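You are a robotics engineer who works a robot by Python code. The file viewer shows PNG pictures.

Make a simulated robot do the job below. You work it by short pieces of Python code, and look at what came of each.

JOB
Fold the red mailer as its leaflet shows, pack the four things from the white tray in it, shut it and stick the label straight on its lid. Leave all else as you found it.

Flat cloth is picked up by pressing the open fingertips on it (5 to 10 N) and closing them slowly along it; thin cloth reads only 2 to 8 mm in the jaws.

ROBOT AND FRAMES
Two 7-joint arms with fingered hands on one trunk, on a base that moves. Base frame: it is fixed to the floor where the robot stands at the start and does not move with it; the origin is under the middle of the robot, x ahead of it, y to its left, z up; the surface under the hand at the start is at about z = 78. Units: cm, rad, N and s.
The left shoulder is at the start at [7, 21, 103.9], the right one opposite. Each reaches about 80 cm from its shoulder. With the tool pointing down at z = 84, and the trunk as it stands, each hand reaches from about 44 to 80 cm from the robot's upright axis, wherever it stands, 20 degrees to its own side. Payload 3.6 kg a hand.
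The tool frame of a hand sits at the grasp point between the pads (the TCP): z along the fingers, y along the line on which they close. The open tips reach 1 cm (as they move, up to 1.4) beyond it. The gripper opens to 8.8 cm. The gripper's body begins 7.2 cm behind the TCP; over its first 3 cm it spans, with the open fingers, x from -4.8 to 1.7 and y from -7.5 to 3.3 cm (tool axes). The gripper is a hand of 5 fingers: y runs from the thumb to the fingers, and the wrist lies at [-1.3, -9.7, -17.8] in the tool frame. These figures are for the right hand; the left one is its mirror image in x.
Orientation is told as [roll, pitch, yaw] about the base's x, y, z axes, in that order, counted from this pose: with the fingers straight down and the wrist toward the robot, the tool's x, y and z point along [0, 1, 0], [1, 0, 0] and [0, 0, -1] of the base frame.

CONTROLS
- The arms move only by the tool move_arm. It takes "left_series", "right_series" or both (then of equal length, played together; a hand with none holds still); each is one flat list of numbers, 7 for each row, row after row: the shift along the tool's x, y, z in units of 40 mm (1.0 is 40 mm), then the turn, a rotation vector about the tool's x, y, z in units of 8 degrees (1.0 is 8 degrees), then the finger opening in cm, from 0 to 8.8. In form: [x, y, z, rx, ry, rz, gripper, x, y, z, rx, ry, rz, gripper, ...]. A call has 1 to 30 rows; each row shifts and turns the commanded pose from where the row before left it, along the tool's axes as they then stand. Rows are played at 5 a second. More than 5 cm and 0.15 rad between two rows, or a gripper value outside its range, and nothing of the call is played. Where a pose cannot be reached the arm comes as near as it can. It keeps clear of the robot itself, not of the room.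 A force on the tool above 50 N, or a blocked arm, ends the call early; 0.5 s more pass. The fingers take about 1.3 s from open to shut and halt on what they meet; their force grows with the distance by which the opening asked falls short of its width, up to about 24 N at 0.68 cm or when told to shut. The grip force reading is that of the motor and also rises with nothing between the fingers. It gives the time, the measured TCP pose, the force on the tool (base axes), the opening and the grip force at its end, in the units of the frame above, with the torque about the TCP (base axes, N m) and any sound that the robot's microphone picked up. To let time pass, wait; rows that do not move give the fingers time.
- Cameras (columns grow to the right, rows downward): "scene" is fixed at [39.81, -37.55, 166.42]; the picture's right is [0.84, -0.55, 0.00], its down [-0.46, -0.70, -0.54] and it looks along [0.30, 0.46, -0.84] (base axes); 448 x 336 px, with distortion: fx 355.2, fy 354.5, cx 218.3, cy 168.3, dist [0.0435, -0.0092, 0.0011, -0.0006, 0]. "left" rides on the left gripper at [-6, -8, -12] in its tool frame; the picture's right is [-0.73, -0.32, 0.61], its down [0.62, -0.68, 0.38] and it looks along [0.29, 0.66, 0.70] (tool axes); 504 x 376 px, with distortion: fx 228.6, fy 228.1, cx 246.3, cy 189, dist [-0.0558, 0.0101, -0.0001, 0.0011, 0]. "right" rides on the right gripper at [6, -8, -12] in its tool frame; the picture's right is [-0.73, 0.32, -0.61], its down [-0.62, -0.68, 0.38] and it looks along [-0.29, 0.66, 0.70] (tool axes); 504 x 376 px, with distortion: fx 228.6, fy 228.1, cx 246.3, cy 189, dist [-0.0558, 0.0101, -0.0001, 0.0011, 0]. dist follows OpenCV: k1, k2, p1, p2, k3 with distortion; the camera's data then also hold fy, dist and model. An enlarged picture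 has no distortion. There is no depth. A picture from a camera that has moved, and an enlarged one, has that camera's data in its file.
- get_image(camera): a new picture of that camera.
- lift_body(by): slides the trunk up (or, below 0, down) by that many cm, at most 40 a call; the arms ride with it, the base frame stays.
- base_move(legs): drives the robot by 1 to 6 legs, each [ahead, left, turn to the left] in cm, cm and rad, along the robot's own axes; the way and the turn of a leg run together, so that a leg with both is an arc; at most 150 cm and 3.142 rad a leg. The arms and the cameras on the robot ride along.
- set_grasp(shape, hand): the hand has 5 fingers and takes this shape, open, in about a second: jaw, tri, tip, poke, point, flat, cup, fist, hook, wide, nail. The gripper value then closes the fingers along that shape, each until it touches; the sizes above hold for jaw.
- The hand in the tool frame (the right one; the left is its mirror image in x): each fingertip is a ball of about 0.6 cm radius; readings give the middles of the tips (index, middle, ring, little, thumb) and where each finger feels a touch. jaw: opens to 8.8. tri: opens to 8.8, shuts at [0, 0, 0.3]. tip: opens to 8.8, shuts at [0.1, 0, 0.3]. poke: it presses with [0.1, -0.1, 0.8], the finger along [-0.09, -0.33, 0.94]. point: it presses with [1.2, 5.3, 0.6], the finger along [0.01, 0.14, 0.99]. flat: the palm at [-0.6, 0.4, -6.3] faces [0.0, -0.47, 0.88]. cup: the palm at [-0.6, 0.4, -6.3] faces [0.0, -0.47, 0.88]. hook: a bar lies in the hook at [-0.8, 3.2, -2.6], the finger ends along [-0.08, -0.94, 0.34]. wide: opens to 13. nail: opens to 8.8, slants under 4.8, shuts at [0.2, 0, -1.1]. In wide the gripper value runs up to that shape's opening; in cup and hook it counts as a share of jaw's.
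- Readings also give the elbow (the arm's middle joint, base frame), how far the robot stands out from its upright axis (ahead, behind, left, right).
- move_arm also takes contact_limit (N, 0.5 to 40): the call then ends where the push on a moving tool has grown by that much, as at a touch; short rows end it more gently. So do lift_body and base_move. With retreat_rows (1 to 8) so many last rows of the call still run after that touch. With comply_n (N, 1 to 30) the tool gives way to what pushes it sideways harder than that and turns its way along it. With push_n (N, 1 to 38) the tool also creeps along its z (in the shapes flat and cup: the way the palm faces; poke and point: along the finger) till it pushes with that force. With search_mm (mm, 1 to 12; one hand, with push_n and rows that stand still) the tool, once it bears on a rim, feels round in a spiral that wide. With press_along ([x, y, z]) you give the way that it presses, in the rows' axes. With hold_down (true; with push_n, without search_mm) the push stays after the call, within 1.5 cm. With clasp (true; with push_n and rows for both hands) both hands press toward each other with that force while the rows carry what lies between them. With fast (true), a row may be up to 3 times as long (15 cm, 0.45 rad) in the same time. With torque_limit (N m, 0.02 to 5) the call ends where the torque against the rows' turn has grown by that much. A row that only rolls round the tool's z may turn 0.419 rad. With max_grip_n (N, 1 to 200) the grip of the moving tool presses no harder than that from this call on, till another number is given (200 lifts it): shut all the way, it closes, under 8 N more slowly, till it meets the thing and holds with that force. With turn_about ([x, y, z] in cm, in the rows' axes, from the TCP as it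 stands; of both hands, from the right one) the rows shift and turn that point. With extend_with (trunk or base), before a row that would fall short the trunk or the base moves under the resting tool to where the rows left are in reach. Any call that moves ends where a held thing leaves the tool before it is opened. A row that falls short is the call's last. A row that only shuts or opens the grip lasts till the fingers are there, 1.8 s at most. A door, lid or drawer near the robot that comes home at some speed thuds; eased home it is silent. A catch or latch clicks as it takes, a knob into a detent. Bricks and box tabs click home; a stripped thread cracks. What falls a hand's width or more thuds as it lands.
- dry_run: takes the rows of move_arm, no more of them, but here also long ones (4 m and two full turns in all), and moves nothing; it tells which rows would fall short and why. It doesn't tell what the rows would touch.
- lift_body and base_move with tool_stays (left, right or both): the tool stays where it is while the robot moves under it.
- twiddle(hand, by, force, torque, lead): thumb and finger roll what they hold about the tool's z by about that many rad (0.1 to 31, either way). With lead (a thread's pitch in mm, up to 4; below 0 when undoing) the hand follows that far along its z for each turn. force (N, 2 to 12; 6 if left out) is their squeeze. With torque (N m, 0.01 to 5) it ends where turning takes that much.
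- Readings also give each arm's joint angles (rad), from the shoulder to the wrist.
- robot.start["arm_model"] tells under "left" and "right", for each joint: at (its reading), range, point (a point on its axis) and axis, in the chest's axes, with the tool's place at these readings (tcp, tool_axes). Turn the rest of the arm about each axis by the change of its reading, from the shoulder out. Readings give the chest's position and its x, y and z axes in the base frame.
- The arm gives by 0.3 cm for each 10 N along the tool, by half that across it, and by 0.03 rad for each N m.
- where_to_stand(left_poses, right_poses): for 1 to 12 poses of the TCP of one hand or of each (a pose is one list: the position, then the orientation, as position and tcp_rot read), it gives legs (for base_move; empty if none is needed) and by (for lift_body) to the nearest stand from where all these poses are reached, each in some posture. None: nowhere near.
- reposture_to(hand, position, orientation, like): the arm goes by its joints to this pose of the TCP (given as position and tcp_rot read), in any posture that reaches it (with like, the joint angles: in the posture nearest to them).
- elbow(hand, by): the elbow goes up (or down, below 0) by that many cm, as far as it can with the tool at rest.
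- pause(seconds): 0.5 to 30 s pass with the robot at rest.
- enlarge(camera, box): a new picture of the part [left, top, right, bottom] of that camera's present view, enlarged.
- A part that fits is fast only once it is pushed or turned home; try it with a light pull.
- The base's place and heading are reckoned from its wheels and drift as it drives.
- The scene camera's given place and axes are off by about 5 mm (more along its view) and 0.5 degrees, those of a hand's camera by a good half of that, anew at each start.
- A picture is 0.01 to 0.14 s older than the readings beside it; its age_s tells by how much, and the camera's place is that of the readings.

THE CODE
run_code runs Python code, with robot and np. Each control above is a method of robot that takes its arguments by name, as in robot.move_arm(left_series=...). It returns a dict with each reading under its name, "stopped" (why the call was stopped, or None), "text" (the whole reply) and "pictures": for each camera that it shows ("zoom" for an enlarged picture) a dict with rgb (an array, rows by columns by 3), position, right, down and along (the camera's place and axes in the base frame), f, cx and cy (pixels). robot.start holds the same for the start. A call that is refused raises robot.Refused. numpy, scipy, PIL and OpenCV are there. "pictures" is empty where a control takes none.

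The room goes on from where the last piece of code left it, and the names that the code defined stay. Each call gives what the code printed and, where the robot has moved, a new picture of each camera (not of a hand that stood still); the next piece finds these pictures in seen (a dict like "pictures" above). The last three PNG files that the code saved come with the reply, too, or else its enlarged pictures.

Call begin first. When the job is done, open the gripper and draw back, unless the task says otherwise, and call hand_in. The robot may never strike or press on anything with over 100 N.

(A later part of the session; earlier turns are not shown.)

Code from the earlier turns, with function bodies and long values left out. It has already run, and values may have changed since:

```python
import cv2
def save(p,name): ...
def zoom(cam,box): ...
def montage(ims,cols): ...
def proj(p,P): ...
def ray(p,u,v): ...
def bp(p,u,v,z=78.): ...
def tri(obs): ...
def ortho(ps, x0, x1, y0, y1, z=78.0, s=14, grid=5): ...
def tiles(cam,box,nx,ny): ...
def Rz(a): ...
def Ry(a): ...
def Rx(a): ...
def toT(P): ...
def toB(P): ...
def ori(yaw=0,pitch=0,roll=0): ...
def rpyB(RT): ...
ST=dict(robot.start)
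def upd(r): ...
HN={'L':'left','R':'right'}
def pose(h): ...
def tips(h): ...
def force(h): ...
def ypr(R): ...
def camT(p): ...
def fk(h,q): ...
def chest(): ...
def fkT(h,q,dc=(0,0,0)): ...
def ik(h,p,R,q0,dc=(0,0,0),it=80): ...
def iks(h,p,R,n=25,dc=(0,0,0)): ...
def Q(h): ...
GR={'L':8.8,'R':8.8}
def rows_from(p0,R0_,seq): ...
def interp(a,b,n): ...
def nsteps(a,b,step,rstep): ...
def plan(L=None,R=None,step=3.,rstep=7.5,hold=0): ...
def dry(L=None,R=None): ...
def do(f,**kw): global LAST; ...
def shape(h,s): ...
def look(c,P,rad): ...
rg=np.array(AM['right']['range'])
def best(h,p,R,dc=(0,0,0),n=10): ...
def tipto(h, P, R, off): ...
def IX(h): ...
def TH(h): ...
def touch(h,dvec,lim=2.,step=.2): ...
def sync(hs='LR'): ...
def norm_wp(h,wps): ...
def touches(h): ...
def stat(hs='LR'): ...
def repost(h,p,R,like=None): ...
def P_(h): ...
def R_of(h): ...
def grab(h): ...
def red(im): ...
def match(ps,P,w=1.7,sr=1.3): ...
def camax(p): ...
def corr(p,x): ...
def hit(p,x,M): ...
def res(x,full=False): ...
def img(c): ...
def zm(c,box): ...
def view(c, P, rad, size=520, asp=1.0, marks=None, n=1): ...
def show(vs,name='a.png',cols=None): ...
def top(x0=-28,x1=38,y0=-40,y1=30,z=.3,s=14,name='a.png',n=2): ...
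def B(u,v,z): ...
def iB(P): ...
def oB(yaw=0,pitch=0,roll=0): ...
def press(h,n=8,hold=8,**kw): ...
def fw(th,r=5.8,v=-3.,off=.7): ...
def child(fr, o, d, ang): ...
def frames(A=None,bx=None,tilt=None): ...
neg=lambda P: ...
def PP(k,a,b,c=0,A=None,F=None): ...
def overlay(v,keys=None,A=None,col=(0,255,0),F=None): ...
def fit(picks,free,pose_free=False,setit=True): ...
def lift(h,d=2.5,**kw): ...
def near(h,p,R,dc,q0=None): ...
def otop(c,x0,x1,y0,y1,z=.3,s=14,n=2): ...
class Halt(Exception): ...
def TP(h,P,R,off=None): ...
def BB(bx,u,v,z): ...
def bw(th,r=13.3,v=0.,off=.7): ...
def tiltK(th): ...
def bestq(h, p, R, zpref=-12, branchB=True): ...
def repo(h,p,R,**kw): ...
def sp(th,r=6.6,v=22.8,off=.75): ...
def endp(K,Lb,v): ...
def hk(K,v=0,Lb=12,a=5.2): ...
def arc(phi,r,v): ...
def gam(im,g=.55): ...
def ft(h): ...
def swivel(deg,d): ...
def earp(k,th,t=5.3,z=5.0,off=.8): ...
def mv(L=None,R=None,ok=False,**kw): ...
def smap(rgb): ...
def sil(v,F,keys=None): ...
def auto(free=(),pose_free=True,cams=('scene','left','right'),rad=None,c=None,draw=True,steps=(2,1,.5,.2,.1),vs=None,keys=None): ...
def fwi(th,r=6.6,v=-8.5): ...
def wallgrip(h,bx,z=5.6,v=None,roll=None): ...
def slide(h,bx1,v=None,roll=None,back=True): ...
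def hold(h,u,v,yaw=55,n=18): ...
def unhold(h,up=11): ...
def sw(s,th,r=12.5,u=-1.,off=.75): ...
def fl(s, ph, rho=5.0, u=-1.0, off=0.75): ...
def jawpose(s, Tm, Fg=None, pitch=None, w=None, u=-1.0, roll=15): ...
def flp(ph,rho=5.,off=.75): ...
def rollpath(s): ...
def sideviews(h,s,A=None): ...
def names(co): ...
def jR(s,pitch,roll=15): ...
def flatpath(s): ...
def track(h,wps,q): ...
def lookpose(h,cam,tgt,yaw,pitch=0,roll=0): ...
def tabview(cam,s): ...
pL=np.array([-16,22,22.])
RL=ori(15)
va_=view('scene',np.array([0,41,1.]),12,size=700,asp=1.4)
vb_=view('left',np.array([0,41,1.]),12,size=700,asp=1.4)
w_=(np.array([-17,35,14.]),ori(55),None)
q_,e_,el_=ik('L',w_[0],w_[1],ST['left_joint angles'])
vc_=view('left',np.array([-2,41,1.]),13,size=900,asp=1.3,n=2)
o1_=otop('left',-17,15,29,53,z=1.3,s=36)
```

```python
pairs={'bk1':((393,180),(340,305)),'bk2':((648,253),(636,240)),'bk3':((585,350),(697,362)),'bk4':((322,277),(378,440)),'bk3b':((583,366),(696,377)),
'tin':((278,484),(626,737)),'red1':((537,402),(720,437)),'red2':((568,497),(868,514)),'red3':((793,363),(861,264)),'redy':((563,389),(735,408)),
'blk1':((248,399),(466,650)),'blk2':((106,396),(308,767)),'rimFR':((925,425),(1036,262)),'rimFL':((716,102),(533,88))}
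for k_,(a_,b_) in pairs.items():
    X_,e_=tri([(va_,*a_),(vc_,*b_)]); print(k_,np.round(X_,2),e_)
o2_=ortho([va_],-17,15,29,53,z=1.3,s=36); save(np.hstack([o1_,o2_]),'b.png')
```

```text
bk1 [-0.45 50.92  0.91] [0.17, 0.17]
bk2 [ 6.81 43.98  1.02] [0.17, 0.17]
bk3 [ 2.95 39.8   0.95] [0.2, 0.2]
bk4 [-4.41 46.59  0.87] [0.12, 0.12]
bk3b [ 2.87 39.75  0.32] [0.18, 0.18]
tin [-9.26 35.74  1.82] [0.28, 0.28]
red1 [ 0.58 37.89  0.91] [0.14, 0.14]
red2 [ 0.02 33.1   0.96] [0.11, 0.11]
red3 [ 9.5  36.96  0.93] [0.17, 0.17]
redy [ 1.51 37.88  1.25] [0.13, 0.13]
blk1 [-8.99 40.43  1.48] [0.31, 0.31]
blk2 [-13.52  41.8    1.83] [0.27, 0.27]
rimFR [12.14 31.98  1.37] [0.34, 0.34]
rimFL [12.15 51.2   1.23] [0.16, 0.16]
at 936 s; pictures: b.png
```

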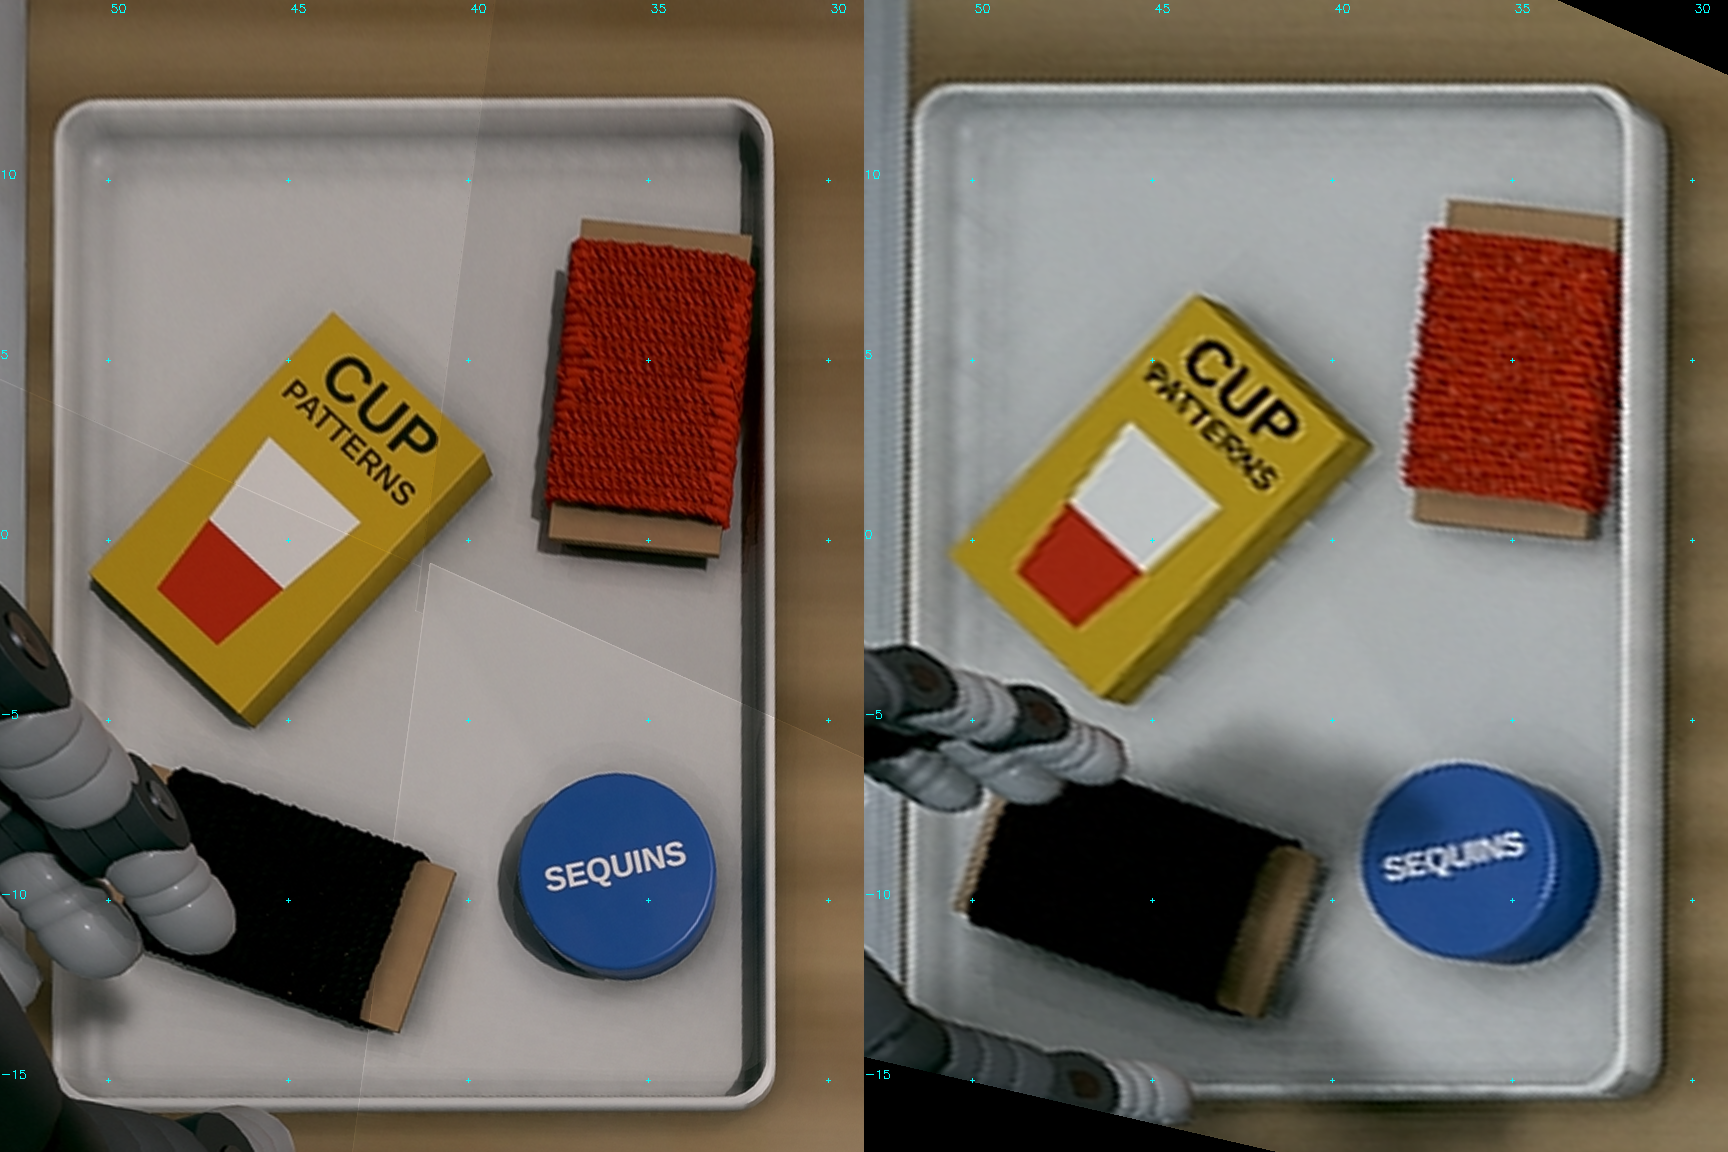

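```python
def gR(yaw,tilt=0,pitch=0): return ori(yaw,pitch)@Ry(tilt)   # tilt>0: left wrist leans to the tool's -x side
print(np.round(gR(0,15)@np.array([1.3,-9.7,-17.8]),1))
GRASP={'book':(np.array([1.35,44.6,1.4]),gR(47,0)),'black':(np.array([-10.15,44.8,1.3]),gR(-19.6,18)),'tin':(np.array([-9.45,35.85,1.4]),gR(5,0)),'red':(np.array([4.5,35.0,1.3]),gR(-6,0))}
def arm_pts(h,q,dc=(0,0,0)):
    P,RR,pts,axs=fkT(h,q,dc); return pts
rs_=np.random.RandomState(0)
for k_,(p_,R_) in GRASP.items():
    sol=[]
    for i_ in range(30):
        q0=np.array([0,1,0,1.5,.9,-.8,.3])+rs_.randn(7)*np.array([.5,.3,.6,.2,.6,.3,.6])
        q_,e_,el_=ik('L',p_,R_,np.clip(q0,rg[:,0]+.05,rg[:,1]-.05),it=60)
        if e_<3e-3 and q_[5]<0:
            m_=np.minimum(q_-rg[:,0],rg[:,1]-q_); sol.append((round(m_.min(),2),np.round(q_,1),np.round(el_),np.round(arm_pts('L',q_)[5])))
    sol.sort(key=lambda s:s[2][1]); print(k_)
    for s_ in sol[::max(1,len(sol)//4)]: print('  ',*s_)
print(chest()[0])
```

```text
[-9.7 -3.4 17.5]
book
   0.34 [ 0.7  0.2  0.7  1.1 -0.4 -1.1  0.1] [-28.  19.  18.] [-6. 38. 19.]
   0.28 [ 0.6  0.5  0.2  1.1  0.  -1.1  0.4] [-33.  26.  17.] [-6. 38. 19.]
   0.3 [ 0.6  0.6 -0.1  1.1  0.2 -1.1  0.6] [-34.  29.  19.] [-6. 38. 19.]
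   0.35 [ 0.6  0.8 -0.4  1.1  0.4 -1.1  0.8] [-35.  32.  22.] [-6. 38. 19.]
   0.39 [ 0.7  0.9 -0.6  1.1  0.5 -1.   0.9] [-35.  34.  23.] [-6. 38. 19.]
black
   0.28 [ 0.   0.6  0.5  1.5  0.8 -1.1 -0.9] [-46.  30.  15.] [-21.  44.  19.]
   0.8 [-0.2  1.2 -0.1  1.5  1.2 -0.6 -0.5] [-48.  39.  27.] [-21.  44.  19.]
   0.97 [-0.   1.4 -0.4  1.5  1.3 -0.4 -0.4] [-47.  41.  31.] [-21.  44.  19.]
   1.03 [ 0.3  1.4 -0.9  1.5  1.4 -0.3 -0.4] [-46.  41.  34.] [-21.  44.  19.]
   1.01 [ 0.1  1.4 -0.5  1.5  1.3 -0.4 -0.4] [-47.  41.  32.] [-21.  44.  19.]
tin
   0.23 [-0.   0.6  0.3  1.7  0.7 -1.2 -0.1] [-47.  29.  14.] [-19.  36.  19.]
   0.41 [-0.1  0.9  0.1  1.7  0.8 -1.   0.1] [-48.  35.  19.] [-19.  36.  19.]
   0.63 [-0.1  1.1 -0.2  1.7  0.9 -0.8  0.4] [-48.  39.  25.] [-19.  36.  19.]
   0.81 [ 0.6  1.4 -1.1  1.7  0.9 -0.5  0.7] [-44.  41.  33.] [-19.  36.  19.]
   0.8 [ 0.2  1.3 -0.6  1.7  0.9 -0.6  0.6] [-46.  41.  31.] [-19.  36.  19.]
red
   0.31 [ 0.6  0.5  0.1  1.   0.7 -1.1 -0.5] [-32.  27.  18.] [-5. 37. 19.]
   0.41 [ 0.6  0.7 -0.2  1.   0.9 -1.  -0.4] [-33.  30.  20.] [-5. 37. 19.]
   0.54 [ 0.7  0.8 -0.5  1.   1.1 -0.9 -0.3] [-34.  32.  23.] [-5. 37. 19.]
   0.52 [ 0.7  0.8 -0.5  1.   1.1 -0.9 -0.3] [-34.  32.  22.] [-5. 37. 19.]
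[-55.82  -9.9   38.62]
at 936 s; pictures: none, as the robot has not moved
```

```python
p_,R_=GRASP['book']
mv(L=[(np.array([-6,40,12.]),gR(38),7.4),(p_+[0,0,4],R_,7.4)],step=2,rstep=6,contact_limit=5,hold=2)
print(np.round(tips('L'),2))
def marks(v,P,col=(0,255,0)):
    im=np.ascontiguousarray(v['rgb'])
    for m in np.atleast_2d(P):
        x,y=proj(v,m); cv2.circle(im,(int(x),int(y)),4,col,-1)
    return {**v,'rgb':im}
def dropmarks(h,z):
    t=tips(h).copy(); t[:,2]=z; return t
show([marks(view('left',p_,7,size=650),dropmarks('L',.9)),marks(view('scene',p_+[0,0,2],8,size=650),dropmarks('L',.9))],'a.png',2)
```

```text
+ {'left hand out of reach, approached as far as the arm can': 'row 12 (row 12: joint 1 at its end (1 is at the shoulder); short by 1.6 cm and 0.017 rad)'}
L p [ 0.29 43.88  6.55] ypr [45.8 -0.3 -0.2] ('F', [0.2, 0.6, -0.2]) w 7.57 gf 0.0 el [-27.  32.  45.] q [-1.2  2.4  0.1  1.3  1.3 -0.3  1.7] 
  LEFT REACH [61.3, 26.7, 59.6, 58.2]
Traceback (most recent call last):
  File "code146", line 2, in <module>
    mv(L=[(np.array([-6,40,12.]),gR(38),7.4),(p_+[0,0,4],R_,7.4)],step=2,rstep=6,contact_limit=5,hold=2)
    ~~^^^^^^^^^^^^^^^^^^^^^^^^^^^^^^^^^^^^^^^^^^^^^^^^^^^^^^^^^^^^^^^^^^^^^^^^^^^^^^^^^^^^^^^^^^^^^^^^^^
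  File "code91", line 5, in mv
    if not ok and (r.get('short') or r['stopped']): raise Halt('halted')
                                                    ^^^^^^^^^^^^^^^^^^^^
Halt: halted
at 945 s; pictures: scene, left
```

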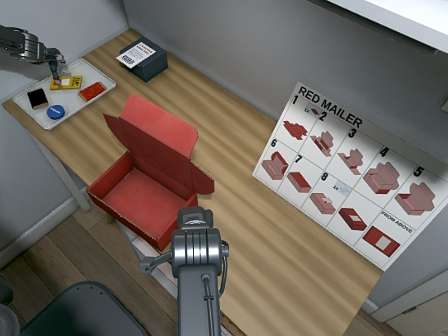

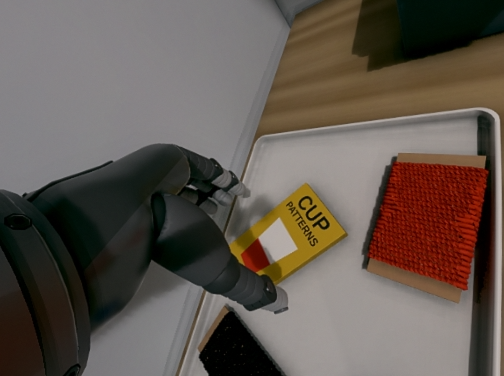

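```python
sync('L')
mv(L=[(np.array([-4,38,12.]),gR(35),7.4),(np.array([-8,24,15.]),gR(15),7.4)],step=2,rstep=6,contact_limit=6,ok=True)
def solve(h,p,R,n=40,elz=None,sgn=-1,seed=0,dc=(0,0,0),vmax=41):
    rs=np.random.RandomState(seed); sol=[]
    for i in range(n):
        q0=np.array([.5,.9,-.6,1.6,.9*(-sgn),.8*sgn,.3])+rs.randn(7)*np.array([.5,.3,.6,.2,.6,.3,.6])
        q,e,el=ik(h,np.array(p,float),R,np.clip(q0,rg[:,0]+.05,rg[:,1]-.05),dc=dc,it=60)
        if e<3e-3 and q[5]*sgn>0 and q[1]<1.45:
            m=np.minimum(q-rg[:,0],rg[:,1]-q); m[3]=1
            sc=min(m.min(),.4)-.01*abs(el[2]-(chest()[0][2]-14 if elz is None else elz))-(.1*(el[1]-vmax) if el[1]>vmax else 0)
            sol.append((round(sc,2),np.round(q,2),np.round(el)))
    sol.sort(key=lambda s:-s[0]); return sol
s_=solve('L',[-8,24,15.],gR(15)); print(s_[:3])
```

```text
L p [-8.04 24.16 14.87] ypr [15.  -0.1  0.1] ('F', [-0.2, 0.6, 0.5]) w 7.57 gf 0.1 el [-35.  34.  54.] q [-0.6  2.3  0.1  2.1  0.8 -0.6  1.8] 
[(np.float64(0.14), array([ 1.37,  1.37, -1.56,  2.13,  0.84, -1.15,  1.2 ]), array([-40.,  41.,  37.])), (np.float64(0.12), array([ 1.11,  1.36, -1.27,  2.13,  0.83, -1.19,  1.16]), array([-41.,  41.,  35.])), (np.float64(0.11), array([ 1.04,  1.35, -1.18,  2.13,  0.83, -1.2 ,  1.14]), array([-41.,  40.,  35.]))]
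at 955 s; pictures: scene, left
```

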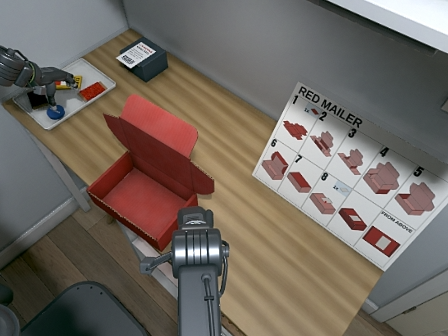

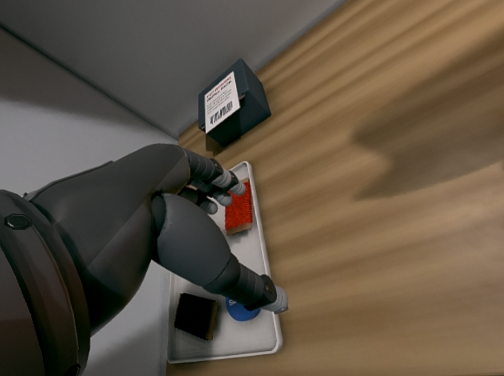

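```python
def swing(h,q1,q0=None):
    q0=np.array(ST[HN[h]+'_joint angles']) if q0 is None else q0
    o=[fkT(h,q0+(np.array(q1)-q0)*t,(0,0,0)) for t in np.linspace(0,1,7)]
    for x in o: print(np.round(x[0]),np.round(x[2][3]))
swing('L',s_[0][1])
```

```text
[-8. 24. 15.] [-35.  34.  54.]
[-10.  33.  19.] [-42.  37.  54.]
[-13.  38.  19.] [-47.  39.  50.]
[-14.  38.  16.] [-50.  41.  45.]
[-13.  35.  14.] [-49.  42.  40.]
[-11.  30.  13.] [-45.  42.  37.]
[-8. 24. 15.] [-41.  41.  37.]
at 955 s; pictures: none, as the robot has not moved
```

```python
repost('L',np.array([-8,24,15.]),gR(15),s_[0][1])
def marks(v,P,col=(0,255,0)):
    im=np.ascontiguousarray(v['rgb'])
    for m in np.atleast_2d(P):
        x,y=proj(v,m); cv2.circle(im,(int(x),int(y)),4,col,-1)
    return {**v,'rgb':im}
def dropmarks(h,z):
    t=tips(h).copy(); t[:,2]=z; return t
p_,R_=GRASP['book']
W_=[(np.array([-4,37,9.]),gR(33),7.4),(p_+[0,0,3.5],R_,7.4)]
if 'every row' in dry(L=W_):
    mv(L=W_,step=2,rstep=6,contact_limit=5,hold=2)
    print(np.round(tips('L'),2))
    show([marks(view('left',p_,7,size=650),dropmarks('L',.9)),marks(view('scene',p_+[0,0,2],8,size=650),dropmarks('L',.9))],'a.png',2)
```

```text
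L p [-8.09 23.98 14.97] ypr [14.9 -0.1 -0. ] ('F', [0.5, 0.4, 0.4]) w 7.57 gf 0.1 el [-41.  41.  36.] q [ 1.2  1.4 -1.4  2.1  0.8 -1.2  1.2] 
every row is in reach
left fingertips at the last pose, as now bent (base frame): [[48.3, 72.6, 82.5], [47.0, 73.2, 82.6], [45.8, 73.9, 82.8], [44.6, 74.5, 84.3], [43.8, 65.1, 82.6]]
L p [ 1.45 44.51  5.12] ypr [46.9 -0.1  0.2] ('Fm', [0.1, 0.2, 0.2]) w 7.57 gf 0.1 el [-34.  37.  32.] q [ 1.1  1.1 -1.4  1.2  0.9 -0.9  1.2] 
  LEFT REACH [62.3, 26.7, 60.2, 58.2]
[[ 4.8  47.32  4.67]
 [ 3.72 48.29  4.82]
 [ 2.75 49.25  5.08]
 [ 1.72 50.08  6.45]
 [-1.55 41.29  4.83]]
at 969 s; pictures: scene, left, a.png
```

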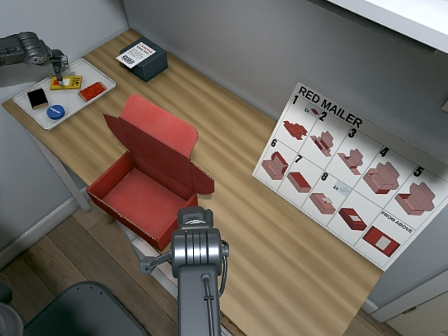

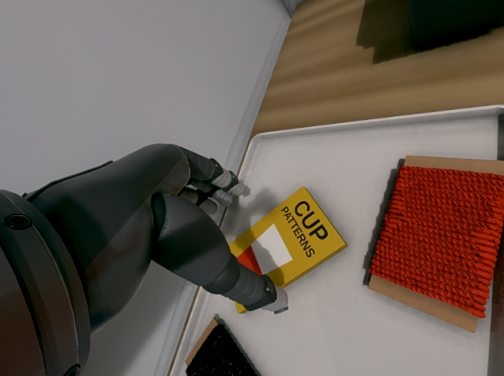

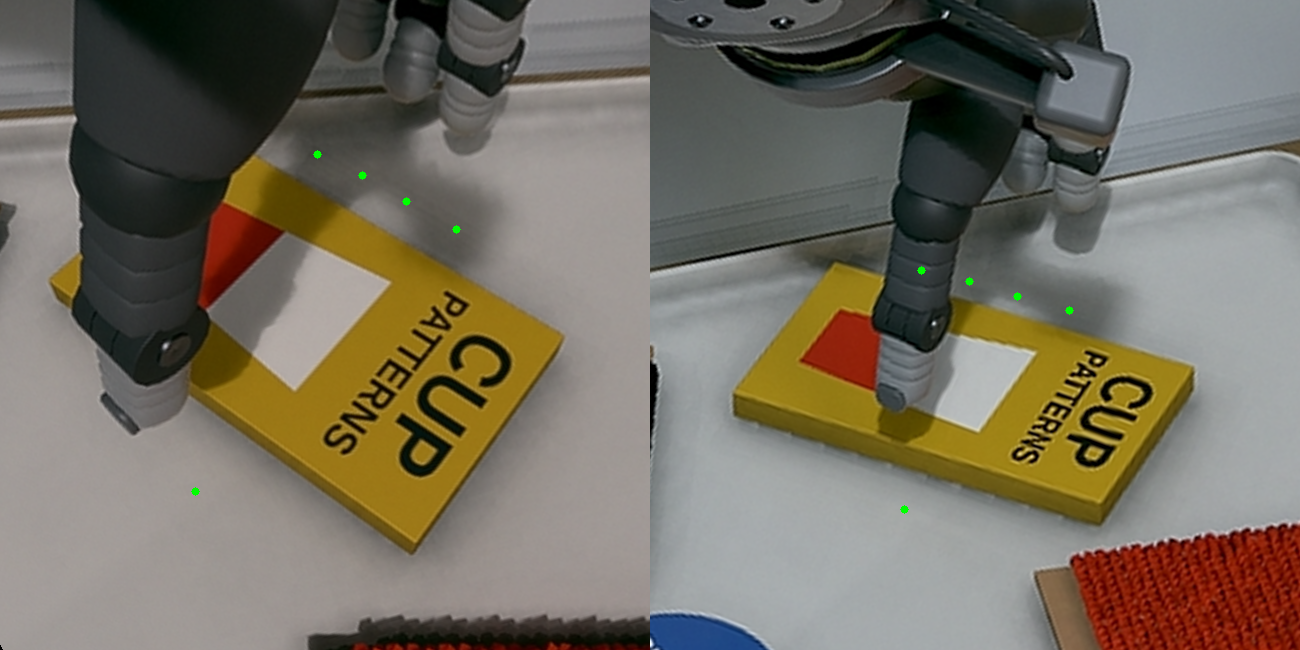

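```python
p1_=p_+R_[:,1]*.25
mv(L=(p1_+[0,0,1.2],R_,7.4),step=1,contact_limit=3,quiet=True)
mv(L=(p1_+[0,0,-.6],R_,7.4),step=.25,contact_limit=2.5,ok=True,hold=1)
print(np.round(tips('L'),2))
sync('L')
mv(L=(None,None,4.5),hold=8,max_grip_n=10)
print(np.round(tips('L'),2))
```

```text
LEFT REACH [62.4, 26.7, 60.5, 58.2]
  + {'stopped in row 8 (left hand)': "the force on the tool changed by as much as was asked; the commanded pose now lies on the row's line, as far along as the tool got"}
  STOP: stopped in row 8 (left hand): the force on the tool changed by as much as was asked; the commanded pose now lies on the row's line, as far along as the tool got
L p [ 1.52 44.79  1.34] ypr [46.9 -0.2  0.2] ('F', [-0.1, -0.1, 0.4]) w 7.57 gf 0.1 el [-33.  36.  31.] q [ 1.1  1.  -1.4  1.1  0.8 -0.8  1.2] {'m': [4.2, 48.5, 0.4]}
  LEFT REACH [62.5, 26.7, 60.5, 58.2]
[[ 4.86 47.6   0.91]
 [ 3.79 48.57  1.05]
 [ 2.82 49.53  1.32]
 [ 1.78 50.36  2.68]
 [-1.49 41.57  1.03]]
L p [ 1.47 44.81  1.35] ypr [46.9 -0.1  0.2] ('Fm', [0.1, 0.2, 0.6]) w 5.63 gf 10.0 el [-33.  36.  31.] q [ 1.1  1.  -1.4  1.1  0.8 -0.8  1.2] {'i': [3.8, 46.6, 1.0], 'm': [2.8, 47.6, 1.0], 'r': [1.6, 48.4, 1.2], 't': [-0.5, 42.8, 1.0]}
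  LEFT REACH [62.4, 26.7, 60.1, 58.2]
[[ 4.1  46.94  0.98]
 [ 3.02 47.8   1.09]
 [ 2.02 48.76  1.29]
 [ 0.96 49.38  2.41]
 [-0.84 42.4   0.98]]
at 975 s; pictures: scene, left
```

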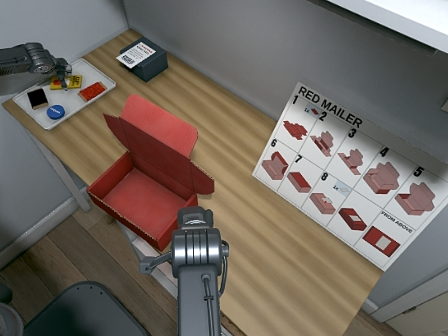

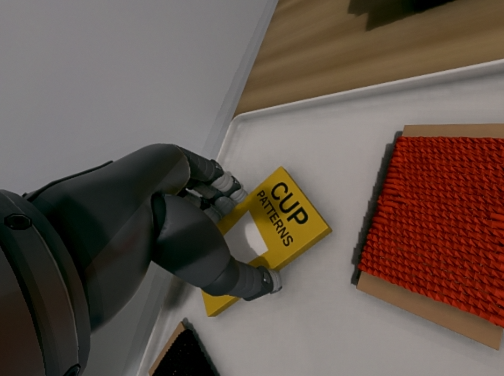

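```python
sync('L'); GR['L']=4.5
mv(L=(P_('L')+[-.2,-.3,3],None,None),step=.8,hold=1)
mv(L=(np.array([-5,38,6.]),gR(35),None),step=1.5,rstep=5,quiet=True)
do(robot.lift_body,by=8); sync('LR'); stat('L')
W_=[(np.array([-11,27,14.]),gR(5),None),(np.array([-17,14,13.]),gR(-40),None),(np.array([-16,0,13.]),gR(-72),None),(B(0,-4.6,11.5),oB(-90),None)]
if 'every row' in dry(L=W_):
    mv(L=W_,step=2,rstep=6,contact_limit=5,hold=1)
    show([view('left',B(0,-4.6,4),11,size=600),view('scene',B(0,-3,6),14,size=600),view('right',B(0,-4.6,8),12,size=600)],'a.png',3)
```

```text
L p [ 1.27 44.45  4.4 ] ypr [46.9 -0.2  0.2] ('F', [-0.4, 0.1, -0.2]) w 5.63 gf 10.0 el [-34.  37.  32.] q [ 1.1  1.1 -1.4  1.2  0.8 -0.9  1.2] {'i': [3.6, 46.2, 4.0], 'm': [2.5, 47.1, 4.1], 'r': [1.5, 48.1, 4.1], 't': [-0.7, 42.4, 4.1]}
  LEFT REACH [62.1, 26.7, 59.7, 58.2]
L p [-5.02 38.11 13.98] ypr [35.3  0.1  0.1] ('F', [-0.3, -0.0, -0.1]) w 5.63 gf 10.1 el [-40.  40.  42.] q [ 1.1  1.3 -1.5  1.7  0.7 -0.9  1.3] {'i': [-2.3, 39.5, 13.6], 'm': [-3.2, 40.4, 13.6], 'r': [-4.1, 41.6, 13.7], 't': [-7.4, 36.5, 13.7]}
every row is in reach
left fingertips at the last pose, as now bent (base frame): [[49.6, 4.1, 89.5], [50.9, 4.6, 89.6], [52.1, 5.2, 89.8], [53.2, 5.8, 90.9], [47.6, 10.4, 89.5]]
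L p [-11.93 -15.8   11.65] ypr [-83.4  -0.3   0.1] ('F', [0.2, 0.6, 0.3]) w 5.5 gf 9.9 el [-22.  21.  36.] q [ 1.2  0.4 -1.7  1.7  1.3 -0.7 -0.2] {'i': [-12.1, -18.8, 11.2], 'm': [-10.7, -18.6, 11.2], 'r': [-9.3, -18.3, 11.1], 't': [-12.3, -12.8, 11.3]}
at 1004 s; pictures: scene, right, left, a.png
```

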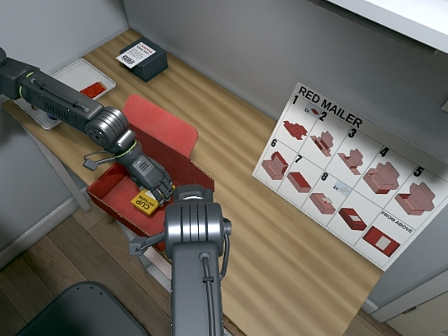

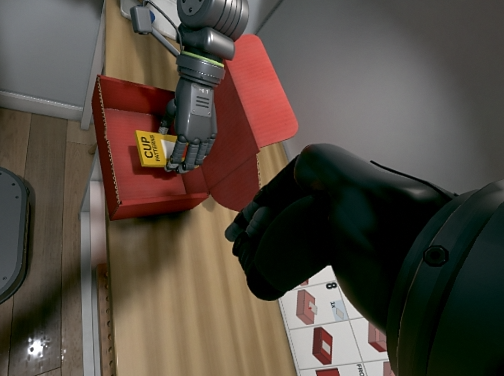

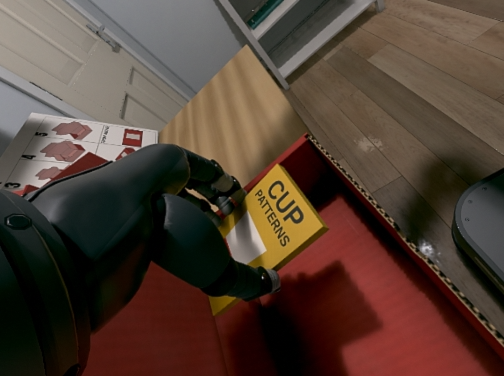

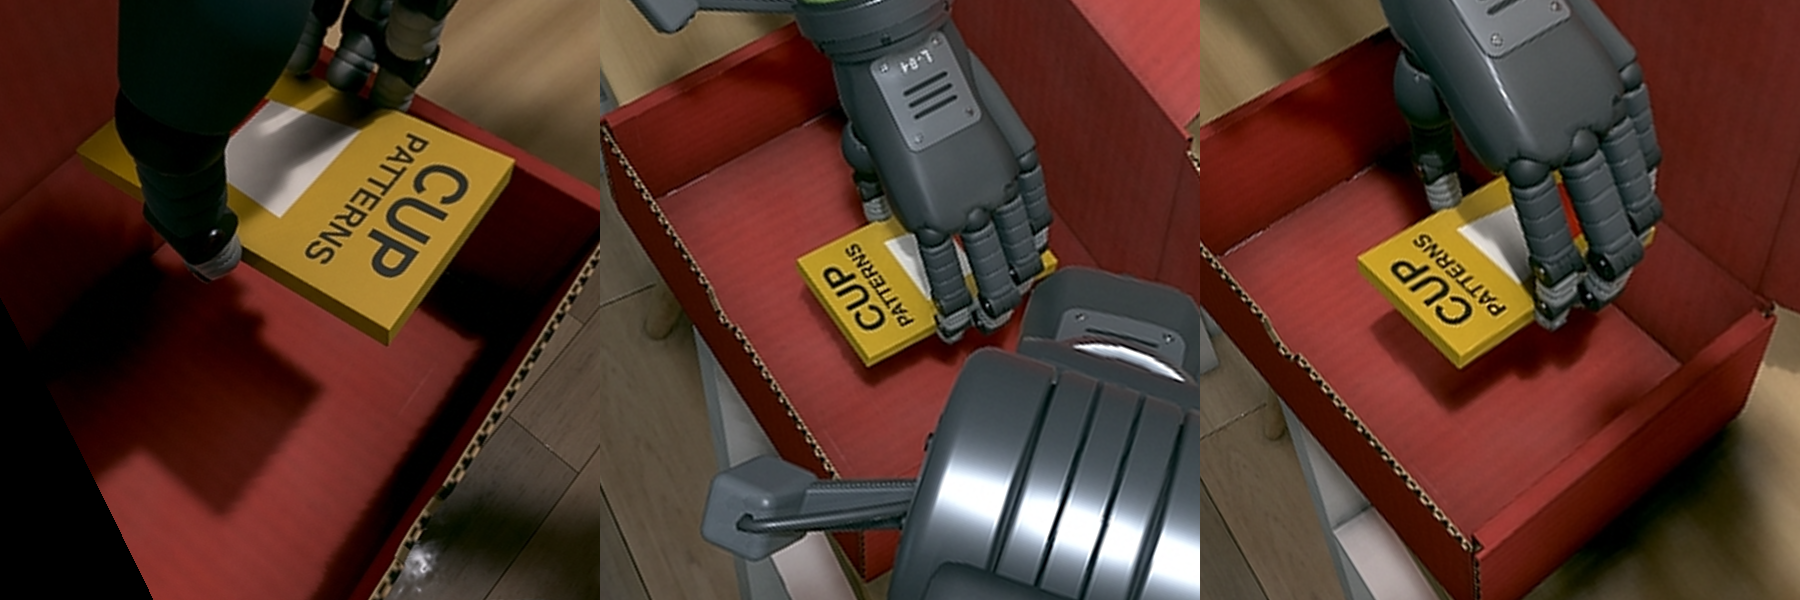

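```python
def setdown(h,P,R,w,zfast=1.2,lim=2.5,up=10.5):
    P=np.array(P,float)
    mv(**{h:(P+[0,0,zfast],R,None)},step=1.2,contact_limit=4,quiet=True)
    mv(**{h:(P+[0,0,-.7],R,None)},step=.25,contact_limit=lim,ok=True,hold=1)
    sync(h); mv(**{h:(None,None,w)},hold=4)
    mv(**{h:(np.r_[P_(h)[:2],up],None,None)},step=1.2,contact_limit=4,quiet=True)
setdown('L',B(.3,-4.4,1.35),oB(-90),6.9,up=12)
show([view('left',B(0,-4.6,2),11,size=600),view('right',B(0,-4.6,4),12,size=600)],'a.png',2)
```

```text
+ {'stopped in row 7 (left hand)': "the force on the tool changed by as much as was asked; the commanded pose now lies on the row's line, as far along as the tool got"}
  STOP: stopped in row 7 (left hand): the force on the tool changed by as much as was asked; the commanded pose now lies on the row's line, as far along as the tool got
L p [-11.52 -15.31   1.83] ypr [-83.6  -0.7   0.3] ('F', [-0.9, 2.6, 5.1]) w 4.81 gf 9.9 el [-24.  19.  31.] q [ 1.   0.3 -1.7  1.4  1.4 -0.6 -0.4] {'i': [-11.8, -18.4, 1.0], 'm': [-10.2, -18.4, 1.0], 't': [-11.7, -12.7, 1.5]}
L p [-11.5  -15.33   1.81] ypr [-83.4  -0.7   0.2] ('Fm', [-0.1, 0.3, 0.9]) w 7.05 gf 0.0 el [-24.  19.  31.] q [ 1.   0.3 -1.7  1.4  1.4 -0.6 -0.4]
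at 1017 s; pictures: scene, left, a.png
```

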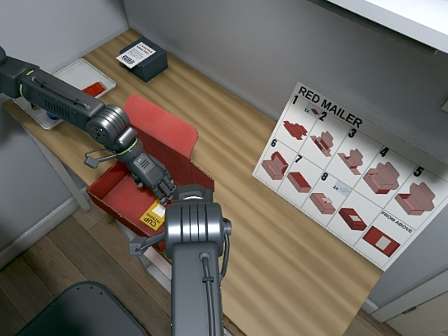

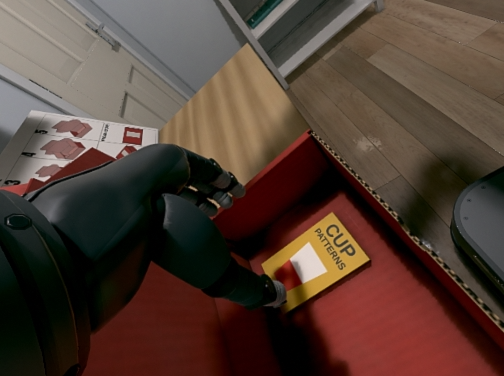

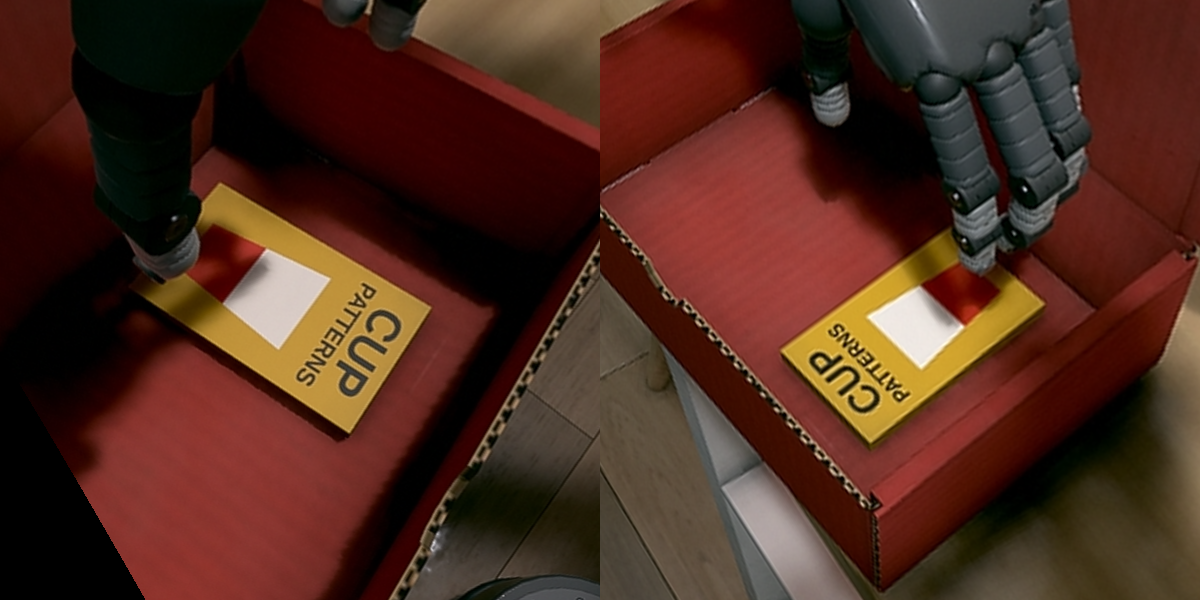

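```python
p_,R_=GRASP['black']
W_=[(np.array([-15.5,0,13.]),gR(-72),6.6),(np.array([-16,14,12.]),gR(-45,8),6.6),(np.array([-12,33,9.]),gR(-25,15),6.6),(p_+[0,0,4],R_,6.6)]
if 'every row' in dry(L=W_):
    mv(L=W_,step=2.5,rstep=6,contact_limit=5,hold=2)
    print(np.round(tips('L'),2))
    v_=view('left',p_,8,size=650)
    o1_=otop('left',-17,15,29,53,z=1.5,s=22)
    show([marks(v_,dropmarks('L',1.2)),marks(view('scene',p_+[0,0,2],8,size=650),dropmarks('L',1.2))],'a.png',2); save(o1_,'b.png')
```

```text
every row is in reach
left fingertips at the last pose, as now bent (base frame): [[38.8, 65.4, 83.1], [38.9, 66.8, 83.5], [39.0, 67.9, 84.3], [39.1, 68.7, 86.0], [30.6, 66.4, 83.4]]
L p [-10.1   44.64   5.55] ypr [-19.8   0.1  18.3] ('Fm', [-0.1, 0.4, -0.3]) w 6.72 gf 0.1 el [-43.  41.  42.] q [ 1.   1.4 -1.7  1.4  1.3 -0.1 -0.2] 
[[ -6.58  42.98   5.12]
 [ -6.1   44.3    5.56]
 [ -5.65  45.45   6.3 ]
 [ -5.28  46.03   7.81]
 [-13.88  46.07   5.24]]
at 1043 s; pictures: scene, left, a.png, b.png
```

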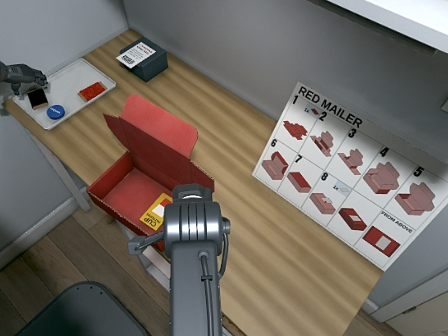

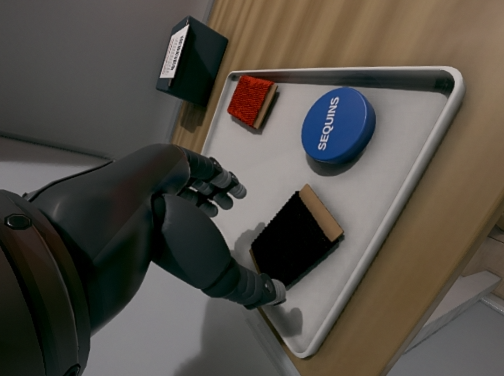

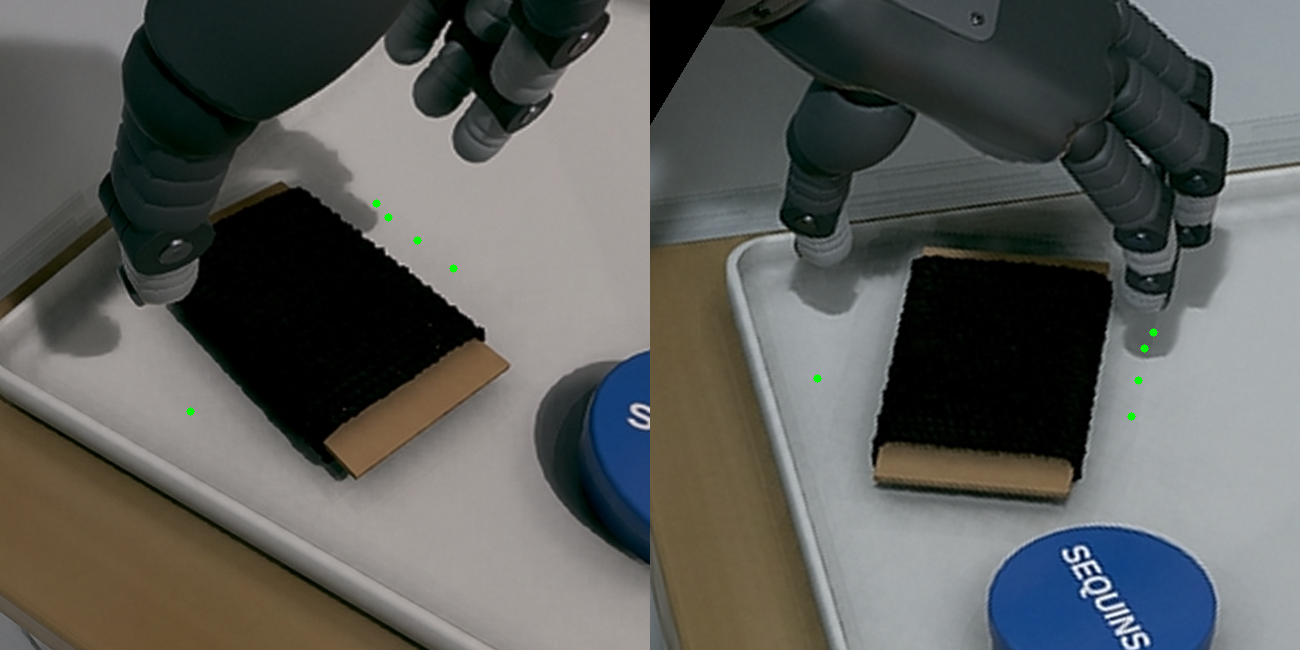

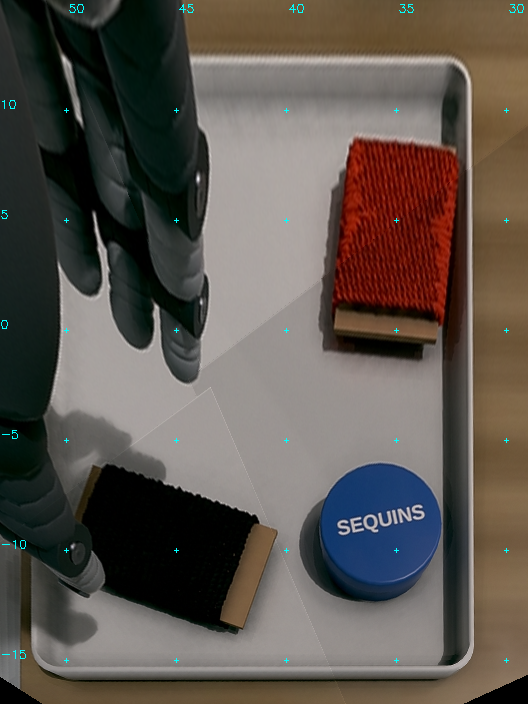

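```python
def pick(h,P,R,w,wc,n=10,up=3,dz=(-.7)):
    P=np.array(P,float)
    mv(**{h:(P+[0,0,1.2],R,w)},step=1,contact_limit=3,quiet=True)
    mv(**{h:(P+[0,0,dz],R,w)},step=.25,contact_limit=2.5,ok=True,hold=1)
    sync(h); mv(**{h:(P_(h)+[0,0,.1],None,wc)},hold=8,max_grip_n=n)
    mv(**{h:(P_(h)+[0,0,up],None,None)},step=.8,hold=1)
pick('L',p_+R_[:,1]*.15+[0,.4,0],R_,6.5,3.8)
show([view('left',P_('L'),8,size=600),view('scene',P_('L'),8,size=600)],'a.png',2)
```

```text
+ {'stopped in row 8 (left hand)': "the force on the tool changed by as much as was asked; the commanded pose now lies on the row's line, as far along as the tool got"}
  STOP: stopped in row 8 (left hand): the force on the tool changed by as much as was asked; the commanded pose now lies on the row's line, as far along as the tool got
L p [-10.09  44.95   1.53] ypr [-19.7   0.3  18.4] ('F', [-0.1, 0.4, 0.7]) w 6.6 gf 0.0 el [-41.  40.  40.] q [ 1.   1.3 -1.8  1.3  1.7 -0.1 -0.6] {'i': [-6.3, 43.1, 0.4]}
L p [-9.89 45.03  1.53] ypr [-19.7   0.5  18.5] ('Fm', [-0.1, -0.0, -0.2]) w 4.63 gf 9.6 el [-41.  40.  40.] q [ 1.   1.3 -1.8  1.3  1.7 -0.1 -0.6] {'i': [-7.6, 43.9, 1.1], 'm': [-7.2, 45.1, 1.5], 't': [-12.2, 46.0, 1.4]}
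L p [-9.91 45.07  4.52] ypr [-19.7   0.5  18.5] ('F', [-0.7, 0.1, -0.3]) w 4.63 gf 9.6 el [-42.  41.  42.] q [ 1.1  1.4 -1.8  1.4  1.5 -0.1 -0.3] {'i': [-7.6, 43.8, 4.1], 'm': [-7.1, 45.2, 4.5], 't': [-12.4, 46.0, 4.3]}
  LEFT REACH [52.3, 26.7, 58.6, 58.2]
at 1050 s; pictures: scene, left, a.png
```

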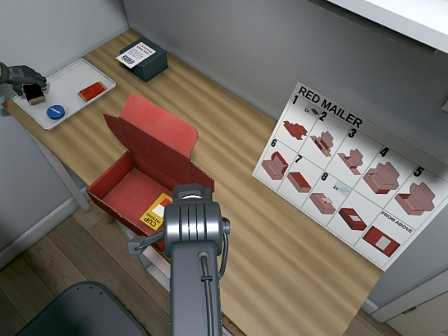

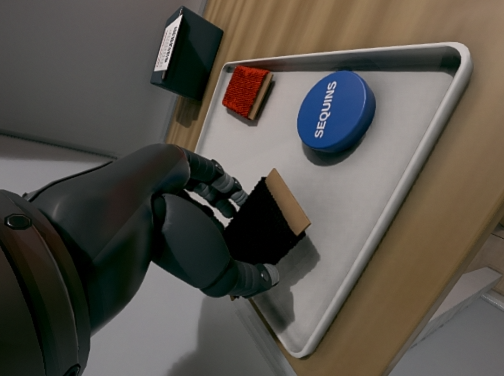

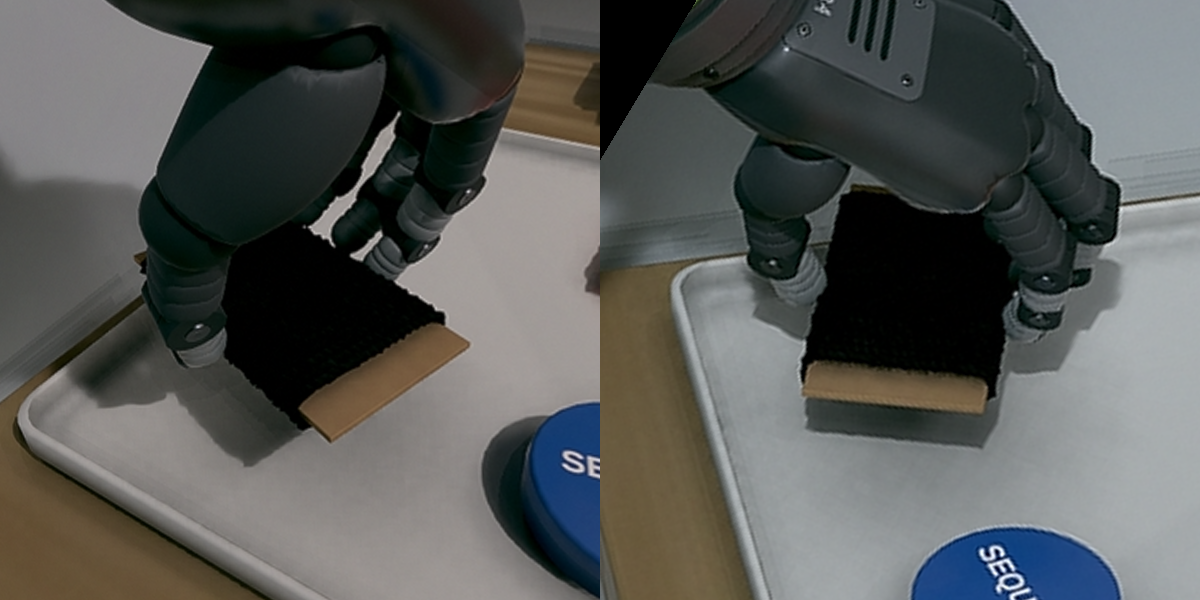

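```python
Rb_=oB(-90)@Ry(18.3)
W_=[(np.array([-12,35,10.]),gR(-25,18),None),(np.array([-16,16,13.]),gR(-50,18),None),(np.array([-15.5,2,13.]),gR(-75,18),None),(B(.6,4.5,11.5),Rb_,None)]
if 'every row' in dry(L=W_):
    mv(L=W_,step=2.5,rstep=6,contact_limit=5,hold=1)
    setdown('L',B(.6,4.5,1.5),Rb_,5.8,up=12)
    show([view('left',B(0,2,2),11,size=600),view('right',B(0,0,4),12,size=600)],'a.png',2)
```

```text
every row is in reach
left fingertips at the last pose, as now bent (base frame): [[47.0, 13.4, 89.1], [48.4, 13.9, 89.6], [49.1, 15.1, 90.3], [50.1, 15.1, 91.6], [45.2, 19.1, 89.3]]
L p [-11.86  -6.43  11.55] ypr [-83.2  -0.2  18.4] ('F', [-0.8, 0.2, -0.2]) w 4.56 gf 10.0 el [-27.  30.  36.] q [ 1.2  0.7 -1.7  2.   0.8 -0.7 -0.1] {'i': [-12.0, -9.0, 11.1], 'm': [-10.6, -8.9, 11.4], 't': [-12.1, -3.8, 11.3]}
  + {'stopped in row 7 (left hand)': "the force on the tool changed by as much as was asked; the commanded pose now lies on the row's line, as far along as the tool got"}
  STOP: stopped in row 7 (left hand): the force on the tool changed by as much as was asked; the commanded pose now lies on the row's line, as far along as the tool got
L p [-11.86  -6.34   1.46] ypr [-83.2  -0.2  18.4] ('F', [-1.1, -0.2, 0.7]) w 4.56 gf 10.7 el [-28.  27.  31.] q [ 1.   0.6 -1.7  1.7  0.7 -0.5 -0.1] {'i': [-12.0, -9.0, 1.0], 'm': [-10.6, -8.7, 1.5], 't': [-12.1, -3.8, 1.2]}
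L p [-12.06  -6.48   1.43] ypr [-83.2  -0.2  18.4] ('Fm', [-0.2, -0.0, 0.1]) w 5.72 gf 0.0 el [-28.  27.  31.] q [ 1.   0.6 -1.7  1.7  0.7 -0.5 -0.1]
at 1086 s; pictures: scene, left, a.png
```

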